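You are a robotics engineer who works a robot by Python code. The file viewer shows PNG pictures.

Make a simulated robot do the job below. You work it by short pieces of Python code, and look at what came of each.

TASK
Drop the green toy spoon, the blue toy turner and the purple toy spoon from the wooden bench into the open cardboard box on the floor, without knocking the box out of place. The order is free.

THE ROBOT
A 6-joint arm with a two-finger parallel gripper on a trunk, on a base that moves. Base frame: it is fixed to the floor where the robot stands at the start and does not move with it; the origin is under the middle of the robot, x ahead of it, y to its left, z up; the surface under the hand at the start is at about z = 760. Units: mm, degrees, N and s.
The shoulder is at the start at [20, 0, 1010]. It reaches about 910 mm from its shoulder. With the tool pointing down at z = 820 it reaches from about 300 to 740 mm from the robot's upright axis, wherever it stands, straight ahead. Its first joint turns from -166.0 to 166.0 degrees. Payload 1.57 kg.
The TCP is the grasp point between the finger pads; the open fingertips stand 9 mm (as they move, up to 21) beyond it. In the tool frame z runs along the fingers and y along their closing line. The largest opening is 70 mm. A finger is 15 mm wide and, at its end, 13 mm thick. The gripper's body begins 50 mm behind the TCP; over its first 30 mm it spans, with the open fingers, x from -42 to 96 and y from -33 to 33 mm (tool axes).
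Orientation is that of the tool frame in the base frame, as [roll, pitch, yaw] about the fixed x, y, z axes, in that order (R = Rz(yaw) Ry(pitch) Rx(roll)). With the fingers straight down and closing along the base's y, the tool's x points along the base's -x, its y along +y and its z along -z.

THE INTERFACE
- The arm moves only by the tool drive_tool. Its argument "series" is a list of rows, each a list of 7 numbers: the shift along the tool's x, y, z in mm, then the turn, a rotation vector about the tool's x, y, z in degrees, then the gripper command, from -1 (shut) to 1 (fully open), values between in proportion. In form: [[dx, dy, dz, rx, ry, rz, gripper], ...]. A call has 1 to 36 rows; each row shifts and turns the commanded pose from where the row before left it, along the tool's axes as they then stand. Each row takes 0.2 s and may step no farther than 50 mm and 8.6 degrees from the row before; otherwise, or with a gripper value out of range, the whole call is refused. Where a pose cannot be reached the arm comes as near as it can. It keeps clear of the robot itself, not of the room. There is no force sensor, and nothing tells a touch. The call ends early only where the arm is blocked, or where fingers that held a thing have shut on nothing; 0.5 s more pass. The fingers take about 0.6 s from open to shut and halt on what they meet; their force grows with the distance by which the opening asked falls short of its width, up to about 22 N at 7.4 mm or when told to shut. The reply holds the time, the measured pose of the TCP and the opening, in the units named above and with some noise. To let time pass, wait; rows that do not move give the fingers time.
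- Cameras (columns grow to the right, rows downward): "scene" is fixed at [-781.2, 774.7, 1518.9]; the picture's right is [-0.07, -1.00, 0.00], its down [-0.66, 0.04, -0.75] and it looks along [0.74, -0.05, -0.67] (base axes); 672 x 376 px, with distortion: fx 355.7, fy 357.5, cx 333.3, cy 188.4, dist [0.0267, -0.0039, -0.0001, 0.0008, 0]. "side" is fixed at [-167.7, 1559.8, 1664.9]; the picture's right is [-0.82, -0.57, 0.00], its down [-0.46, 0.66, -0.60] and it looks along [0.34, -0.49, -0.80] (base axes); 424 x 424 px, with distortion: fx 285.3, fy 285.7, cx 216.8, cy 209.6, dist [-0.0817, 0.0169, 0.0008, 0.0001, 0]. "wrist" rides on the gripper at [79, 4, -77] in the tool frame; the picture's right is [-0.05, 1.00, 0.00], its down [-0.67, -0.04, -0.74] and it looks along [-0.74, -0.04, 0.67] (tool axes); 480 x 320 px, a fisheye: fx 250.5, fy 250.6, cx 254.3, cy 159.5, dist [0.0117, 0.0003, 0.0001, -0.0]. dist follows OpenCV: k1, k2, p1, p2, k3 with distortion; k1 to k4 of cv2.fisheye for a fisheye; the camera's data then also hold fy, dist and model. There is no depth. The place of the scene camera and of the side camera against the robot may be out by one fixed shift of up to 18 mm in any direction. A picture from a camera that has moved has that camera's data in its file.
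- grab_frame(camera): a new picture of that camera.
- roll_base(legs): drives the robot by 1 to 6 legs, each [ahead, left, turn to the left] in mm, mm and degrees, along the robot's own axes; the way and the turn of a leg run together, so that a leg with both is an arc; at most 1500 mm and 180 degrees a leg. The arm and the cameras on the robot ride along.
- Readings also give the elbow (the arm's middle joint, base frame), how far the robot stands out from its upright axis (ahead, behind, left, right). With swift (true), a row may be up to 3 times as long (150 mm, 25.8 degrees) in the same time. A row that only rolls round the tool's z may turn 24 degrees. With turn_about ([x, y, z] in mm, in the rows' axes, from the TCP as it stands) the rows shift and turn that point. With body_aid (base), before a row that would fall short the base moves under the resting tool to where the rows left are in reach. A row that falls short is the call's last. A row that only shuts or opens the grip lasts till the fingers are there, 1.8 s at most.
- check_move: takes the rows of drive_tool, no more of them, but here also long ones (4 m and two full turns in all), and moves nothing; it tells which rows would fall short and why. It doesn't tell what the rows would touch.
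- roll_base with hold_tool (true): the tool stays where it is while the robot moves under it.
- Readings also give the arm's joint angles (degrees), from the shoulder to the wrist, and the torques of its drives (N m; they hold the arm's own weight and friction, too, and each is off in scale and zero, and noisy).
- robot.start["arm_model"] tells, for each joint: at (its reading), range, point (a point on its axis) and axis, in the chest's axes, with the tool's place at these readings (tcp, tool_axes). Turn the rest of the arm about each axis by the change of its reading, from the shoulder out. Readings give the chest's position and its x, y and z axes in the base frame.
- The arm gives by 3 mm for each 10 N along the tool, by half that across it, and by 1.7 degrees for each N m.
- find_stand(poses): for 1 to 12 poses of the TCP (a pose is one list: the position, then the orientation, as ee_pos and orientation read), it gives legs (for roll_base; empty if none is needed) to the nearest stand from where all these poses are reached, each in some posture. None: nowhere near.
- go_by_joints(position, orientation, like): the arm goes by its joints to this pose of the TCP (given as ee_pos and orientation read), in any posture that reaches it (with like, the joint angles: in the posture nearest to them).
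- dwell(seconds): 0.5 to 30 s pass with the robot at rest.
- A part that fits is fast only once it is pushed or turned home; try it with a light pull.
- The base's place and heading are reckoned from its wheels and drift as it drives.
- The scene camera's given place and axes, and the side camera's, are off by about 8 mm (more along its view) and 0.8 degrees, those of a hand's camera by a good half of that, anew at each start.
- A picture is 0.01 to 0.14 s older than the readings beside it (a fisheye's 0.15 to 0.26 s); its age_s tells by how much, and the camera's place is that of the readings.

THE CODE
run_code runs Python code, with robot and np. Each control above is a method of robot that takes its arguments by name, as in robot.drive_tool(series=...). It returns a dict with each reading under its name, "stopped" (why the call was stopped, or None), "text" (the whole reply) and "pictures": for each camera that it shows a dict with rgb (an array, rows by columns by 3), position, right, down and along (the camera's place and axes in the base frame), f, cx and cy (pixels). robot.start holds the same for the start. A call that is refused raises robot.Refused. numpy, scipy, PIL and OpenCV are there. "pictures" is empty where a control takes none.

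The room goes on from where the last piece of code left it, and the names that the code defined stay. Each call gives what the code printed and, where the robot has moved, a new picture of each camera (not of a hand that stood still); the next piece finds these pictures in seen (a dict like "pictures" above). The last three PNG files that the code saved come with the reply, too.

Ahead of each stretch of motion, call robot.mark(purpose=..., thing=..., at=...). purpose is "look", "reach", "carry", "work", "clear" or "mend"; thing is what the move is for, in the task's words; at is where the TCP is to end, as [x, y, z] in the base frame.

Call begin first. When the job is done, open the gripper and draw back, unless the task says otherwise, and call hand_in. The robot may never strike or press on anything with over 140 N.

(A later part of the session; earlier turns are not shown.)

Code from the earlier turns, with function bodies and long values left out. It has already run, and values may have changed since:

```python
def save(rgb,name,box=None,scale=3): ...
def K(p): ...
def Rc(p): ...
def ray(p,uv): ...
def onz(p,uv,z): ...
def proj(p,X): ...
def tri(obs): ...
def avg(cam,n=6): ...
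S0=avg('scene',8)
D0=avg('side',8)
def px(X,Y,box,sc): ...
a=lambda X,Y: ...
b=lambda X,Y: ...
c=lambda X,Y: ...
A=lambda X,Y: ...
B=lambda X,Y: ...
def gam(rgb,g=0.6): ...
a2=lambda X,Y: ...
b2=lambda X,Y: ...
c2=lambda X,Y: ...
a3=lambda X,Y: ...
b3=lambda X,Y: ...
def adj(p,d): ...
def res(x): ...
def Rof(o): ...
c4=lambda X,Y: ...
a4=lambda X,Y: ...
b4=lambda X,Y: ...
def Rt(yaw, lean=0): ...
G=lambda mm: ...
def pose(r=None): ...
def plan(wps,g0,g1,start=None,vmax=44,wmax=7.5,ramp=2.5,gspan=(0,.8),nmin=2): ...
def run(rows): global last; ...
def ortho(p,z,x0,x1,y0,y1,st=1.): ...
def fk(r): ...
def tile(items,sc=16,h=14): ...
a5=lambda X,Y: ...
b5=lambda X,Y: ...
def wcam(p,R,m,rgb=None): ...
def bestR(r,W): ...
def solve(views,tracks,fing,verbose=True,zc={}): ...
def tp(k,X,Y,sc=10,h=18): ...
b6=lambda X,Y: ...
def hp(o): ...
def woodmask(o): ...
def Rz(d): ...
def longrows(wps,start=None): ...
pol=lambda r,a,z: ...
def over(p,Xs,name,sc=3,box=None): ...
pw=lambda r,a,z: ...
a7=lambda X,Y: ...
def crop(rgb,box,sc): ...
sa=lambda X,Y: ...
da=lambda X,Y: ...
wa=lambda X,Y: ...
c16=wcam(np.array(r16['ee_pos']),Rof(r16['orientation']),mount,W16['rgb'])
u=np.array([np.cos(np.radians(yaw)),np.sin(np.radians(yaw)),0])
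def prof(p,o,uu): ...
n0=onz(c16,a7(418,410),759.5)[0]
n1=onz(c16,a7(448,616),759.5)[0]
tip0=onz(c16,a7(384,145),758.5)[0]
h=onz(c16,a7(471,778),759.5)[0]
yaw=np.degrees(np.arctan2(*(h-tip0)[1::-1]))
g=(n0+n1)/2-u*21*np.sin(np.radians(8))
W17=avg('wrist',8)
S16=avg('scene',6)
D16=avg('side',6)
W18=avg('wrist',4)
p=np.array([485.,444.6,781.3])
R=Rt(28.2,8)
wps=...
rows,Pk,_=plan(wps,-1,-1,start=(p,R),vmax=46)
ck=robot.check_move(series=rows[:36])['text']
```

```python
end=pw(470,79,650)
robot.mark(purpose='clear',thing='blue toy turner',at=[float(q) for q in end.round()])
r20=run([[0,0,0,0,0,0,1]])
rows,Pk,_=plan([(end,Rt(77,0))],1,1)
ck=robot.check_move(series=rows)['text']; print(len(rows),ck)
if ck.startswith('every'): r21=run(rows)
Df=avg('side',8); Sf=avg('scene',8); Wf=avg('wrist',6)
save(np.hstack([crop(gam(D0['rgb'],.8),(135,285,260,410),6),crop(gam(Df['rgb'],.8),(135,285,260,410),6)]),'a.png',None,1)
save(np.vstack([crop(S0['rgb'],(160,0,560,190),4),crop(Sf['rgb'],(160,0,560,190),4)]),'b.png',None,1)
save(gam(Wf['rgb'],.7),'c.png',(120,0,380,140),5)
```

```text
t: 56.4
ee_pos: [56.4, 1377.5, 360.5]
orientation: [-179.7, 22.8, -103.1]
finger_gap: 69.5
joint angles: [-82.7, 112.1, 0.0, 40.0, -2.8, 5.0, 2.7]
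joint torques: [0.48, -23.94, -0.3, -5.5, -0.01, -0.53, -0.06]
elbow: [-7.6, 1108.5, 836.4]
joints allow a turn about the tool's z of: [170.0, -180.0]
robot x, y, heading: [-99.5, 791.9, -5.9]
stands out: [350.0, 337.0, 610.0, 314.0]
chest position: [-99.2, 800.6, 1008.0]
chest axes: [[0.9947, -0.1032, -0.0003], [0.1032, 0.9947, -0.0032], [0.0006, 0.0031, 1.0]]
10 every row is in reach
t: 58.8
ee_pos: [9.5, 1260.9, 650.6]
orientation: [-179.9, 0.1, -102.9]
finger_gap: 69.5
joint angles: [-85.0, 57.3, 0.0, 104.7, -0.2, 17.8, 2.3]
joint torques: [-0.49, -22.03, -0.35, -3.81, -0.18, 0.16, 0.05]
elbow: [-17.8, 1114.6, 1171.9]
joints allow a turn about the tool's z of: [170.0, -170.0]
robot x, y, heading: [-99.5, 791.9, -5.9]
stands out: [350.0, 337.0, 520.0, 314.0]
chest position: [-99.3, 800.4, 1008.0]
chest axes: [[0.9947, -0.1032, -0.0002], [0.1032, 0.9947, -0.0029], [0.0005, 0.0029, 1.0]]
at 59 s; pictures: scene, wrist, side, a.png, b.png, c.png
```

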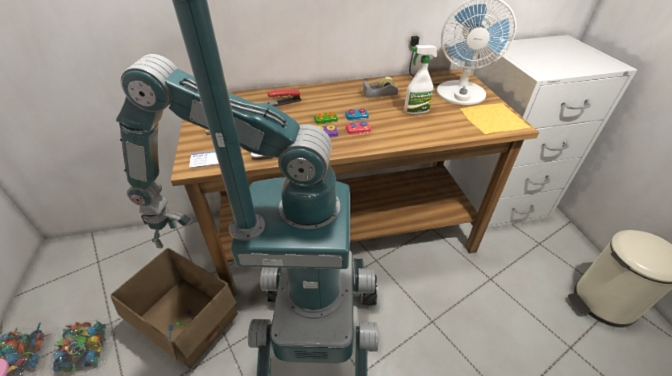

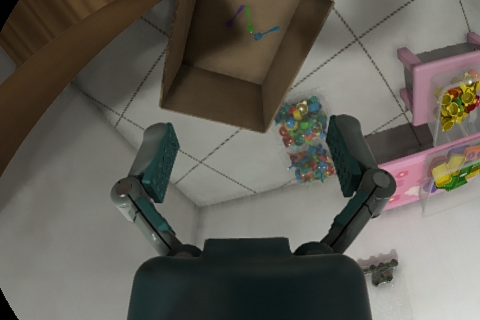

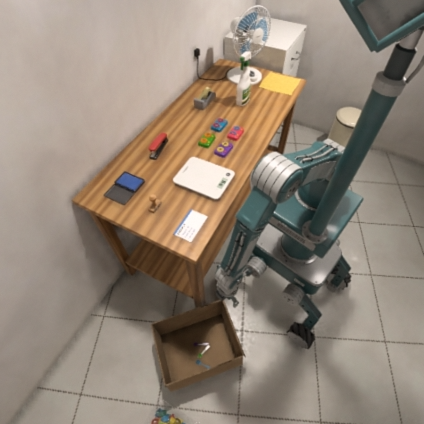

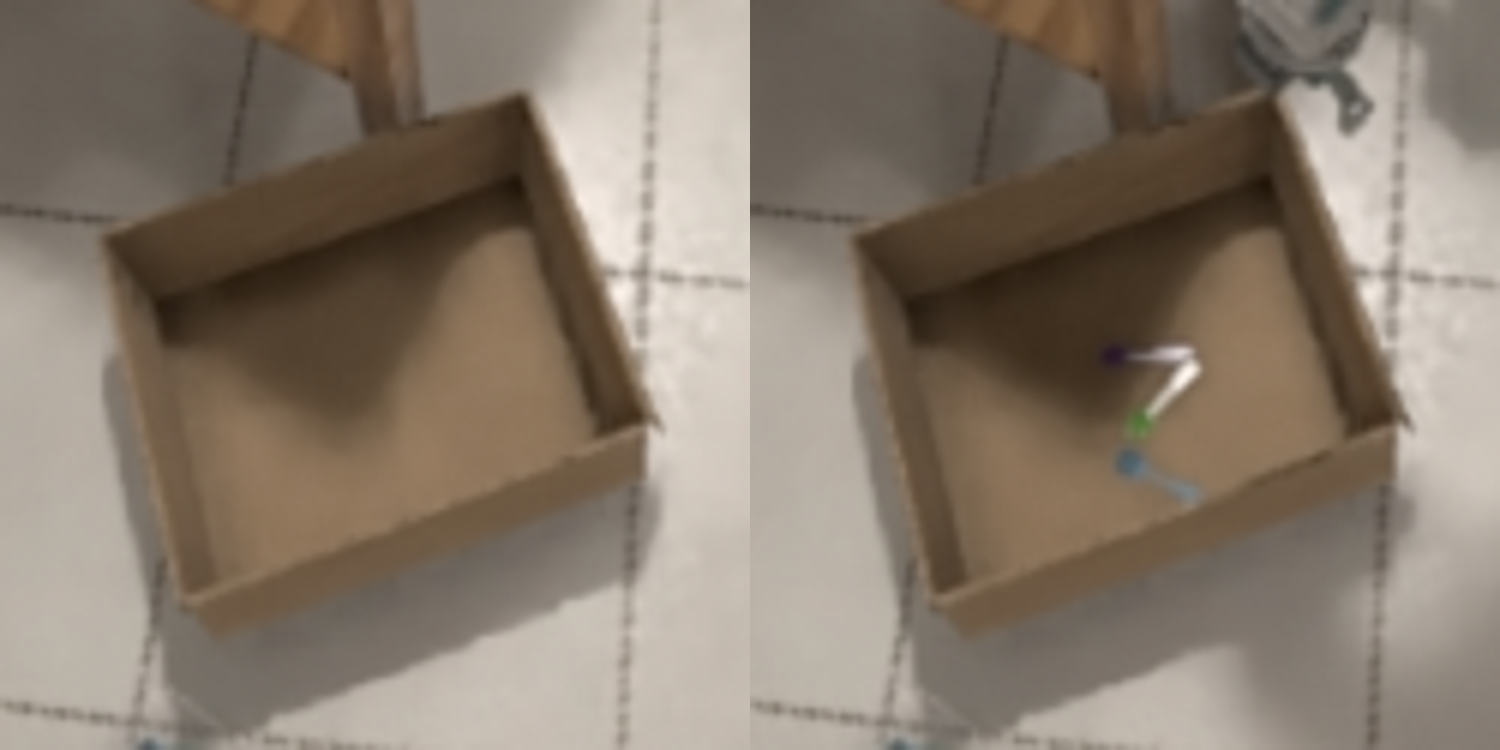

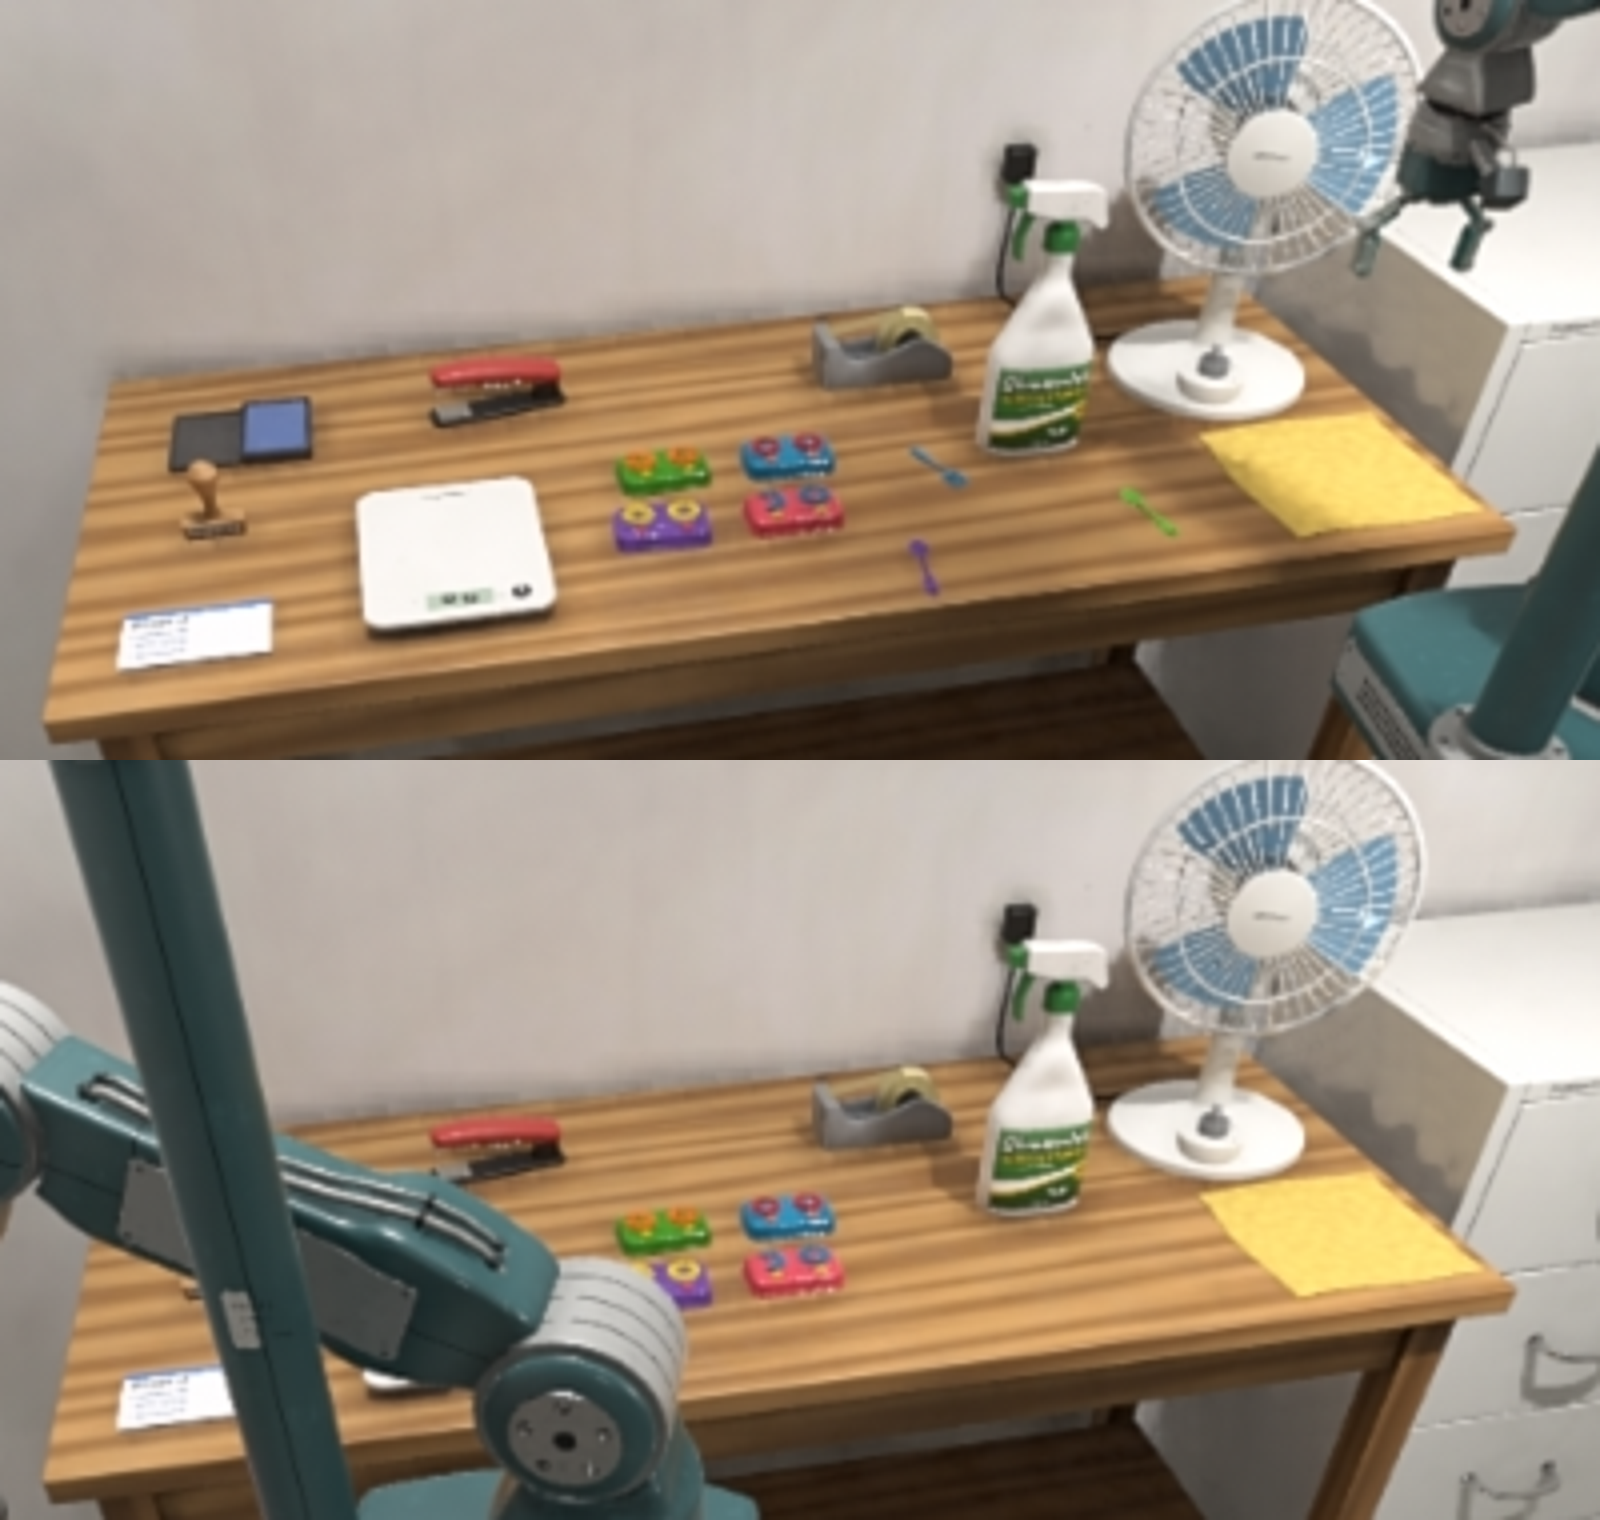

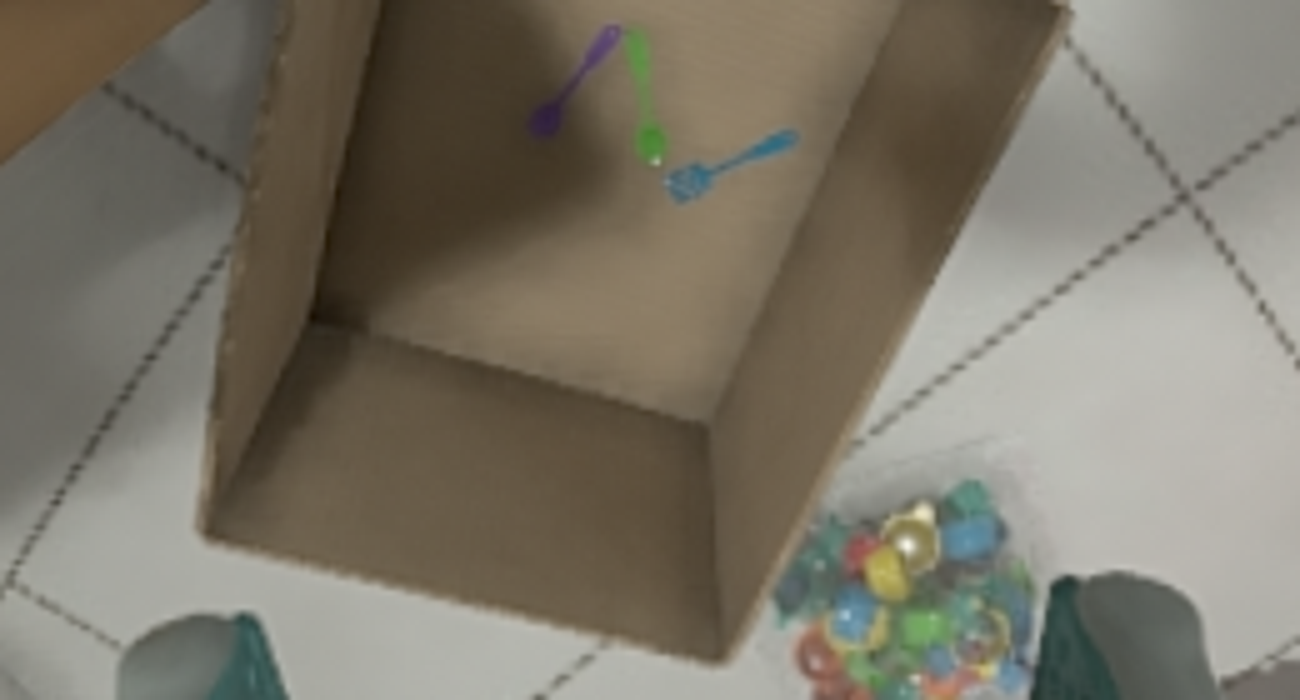

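Request:
hand_in()

```text
Handed in.
```

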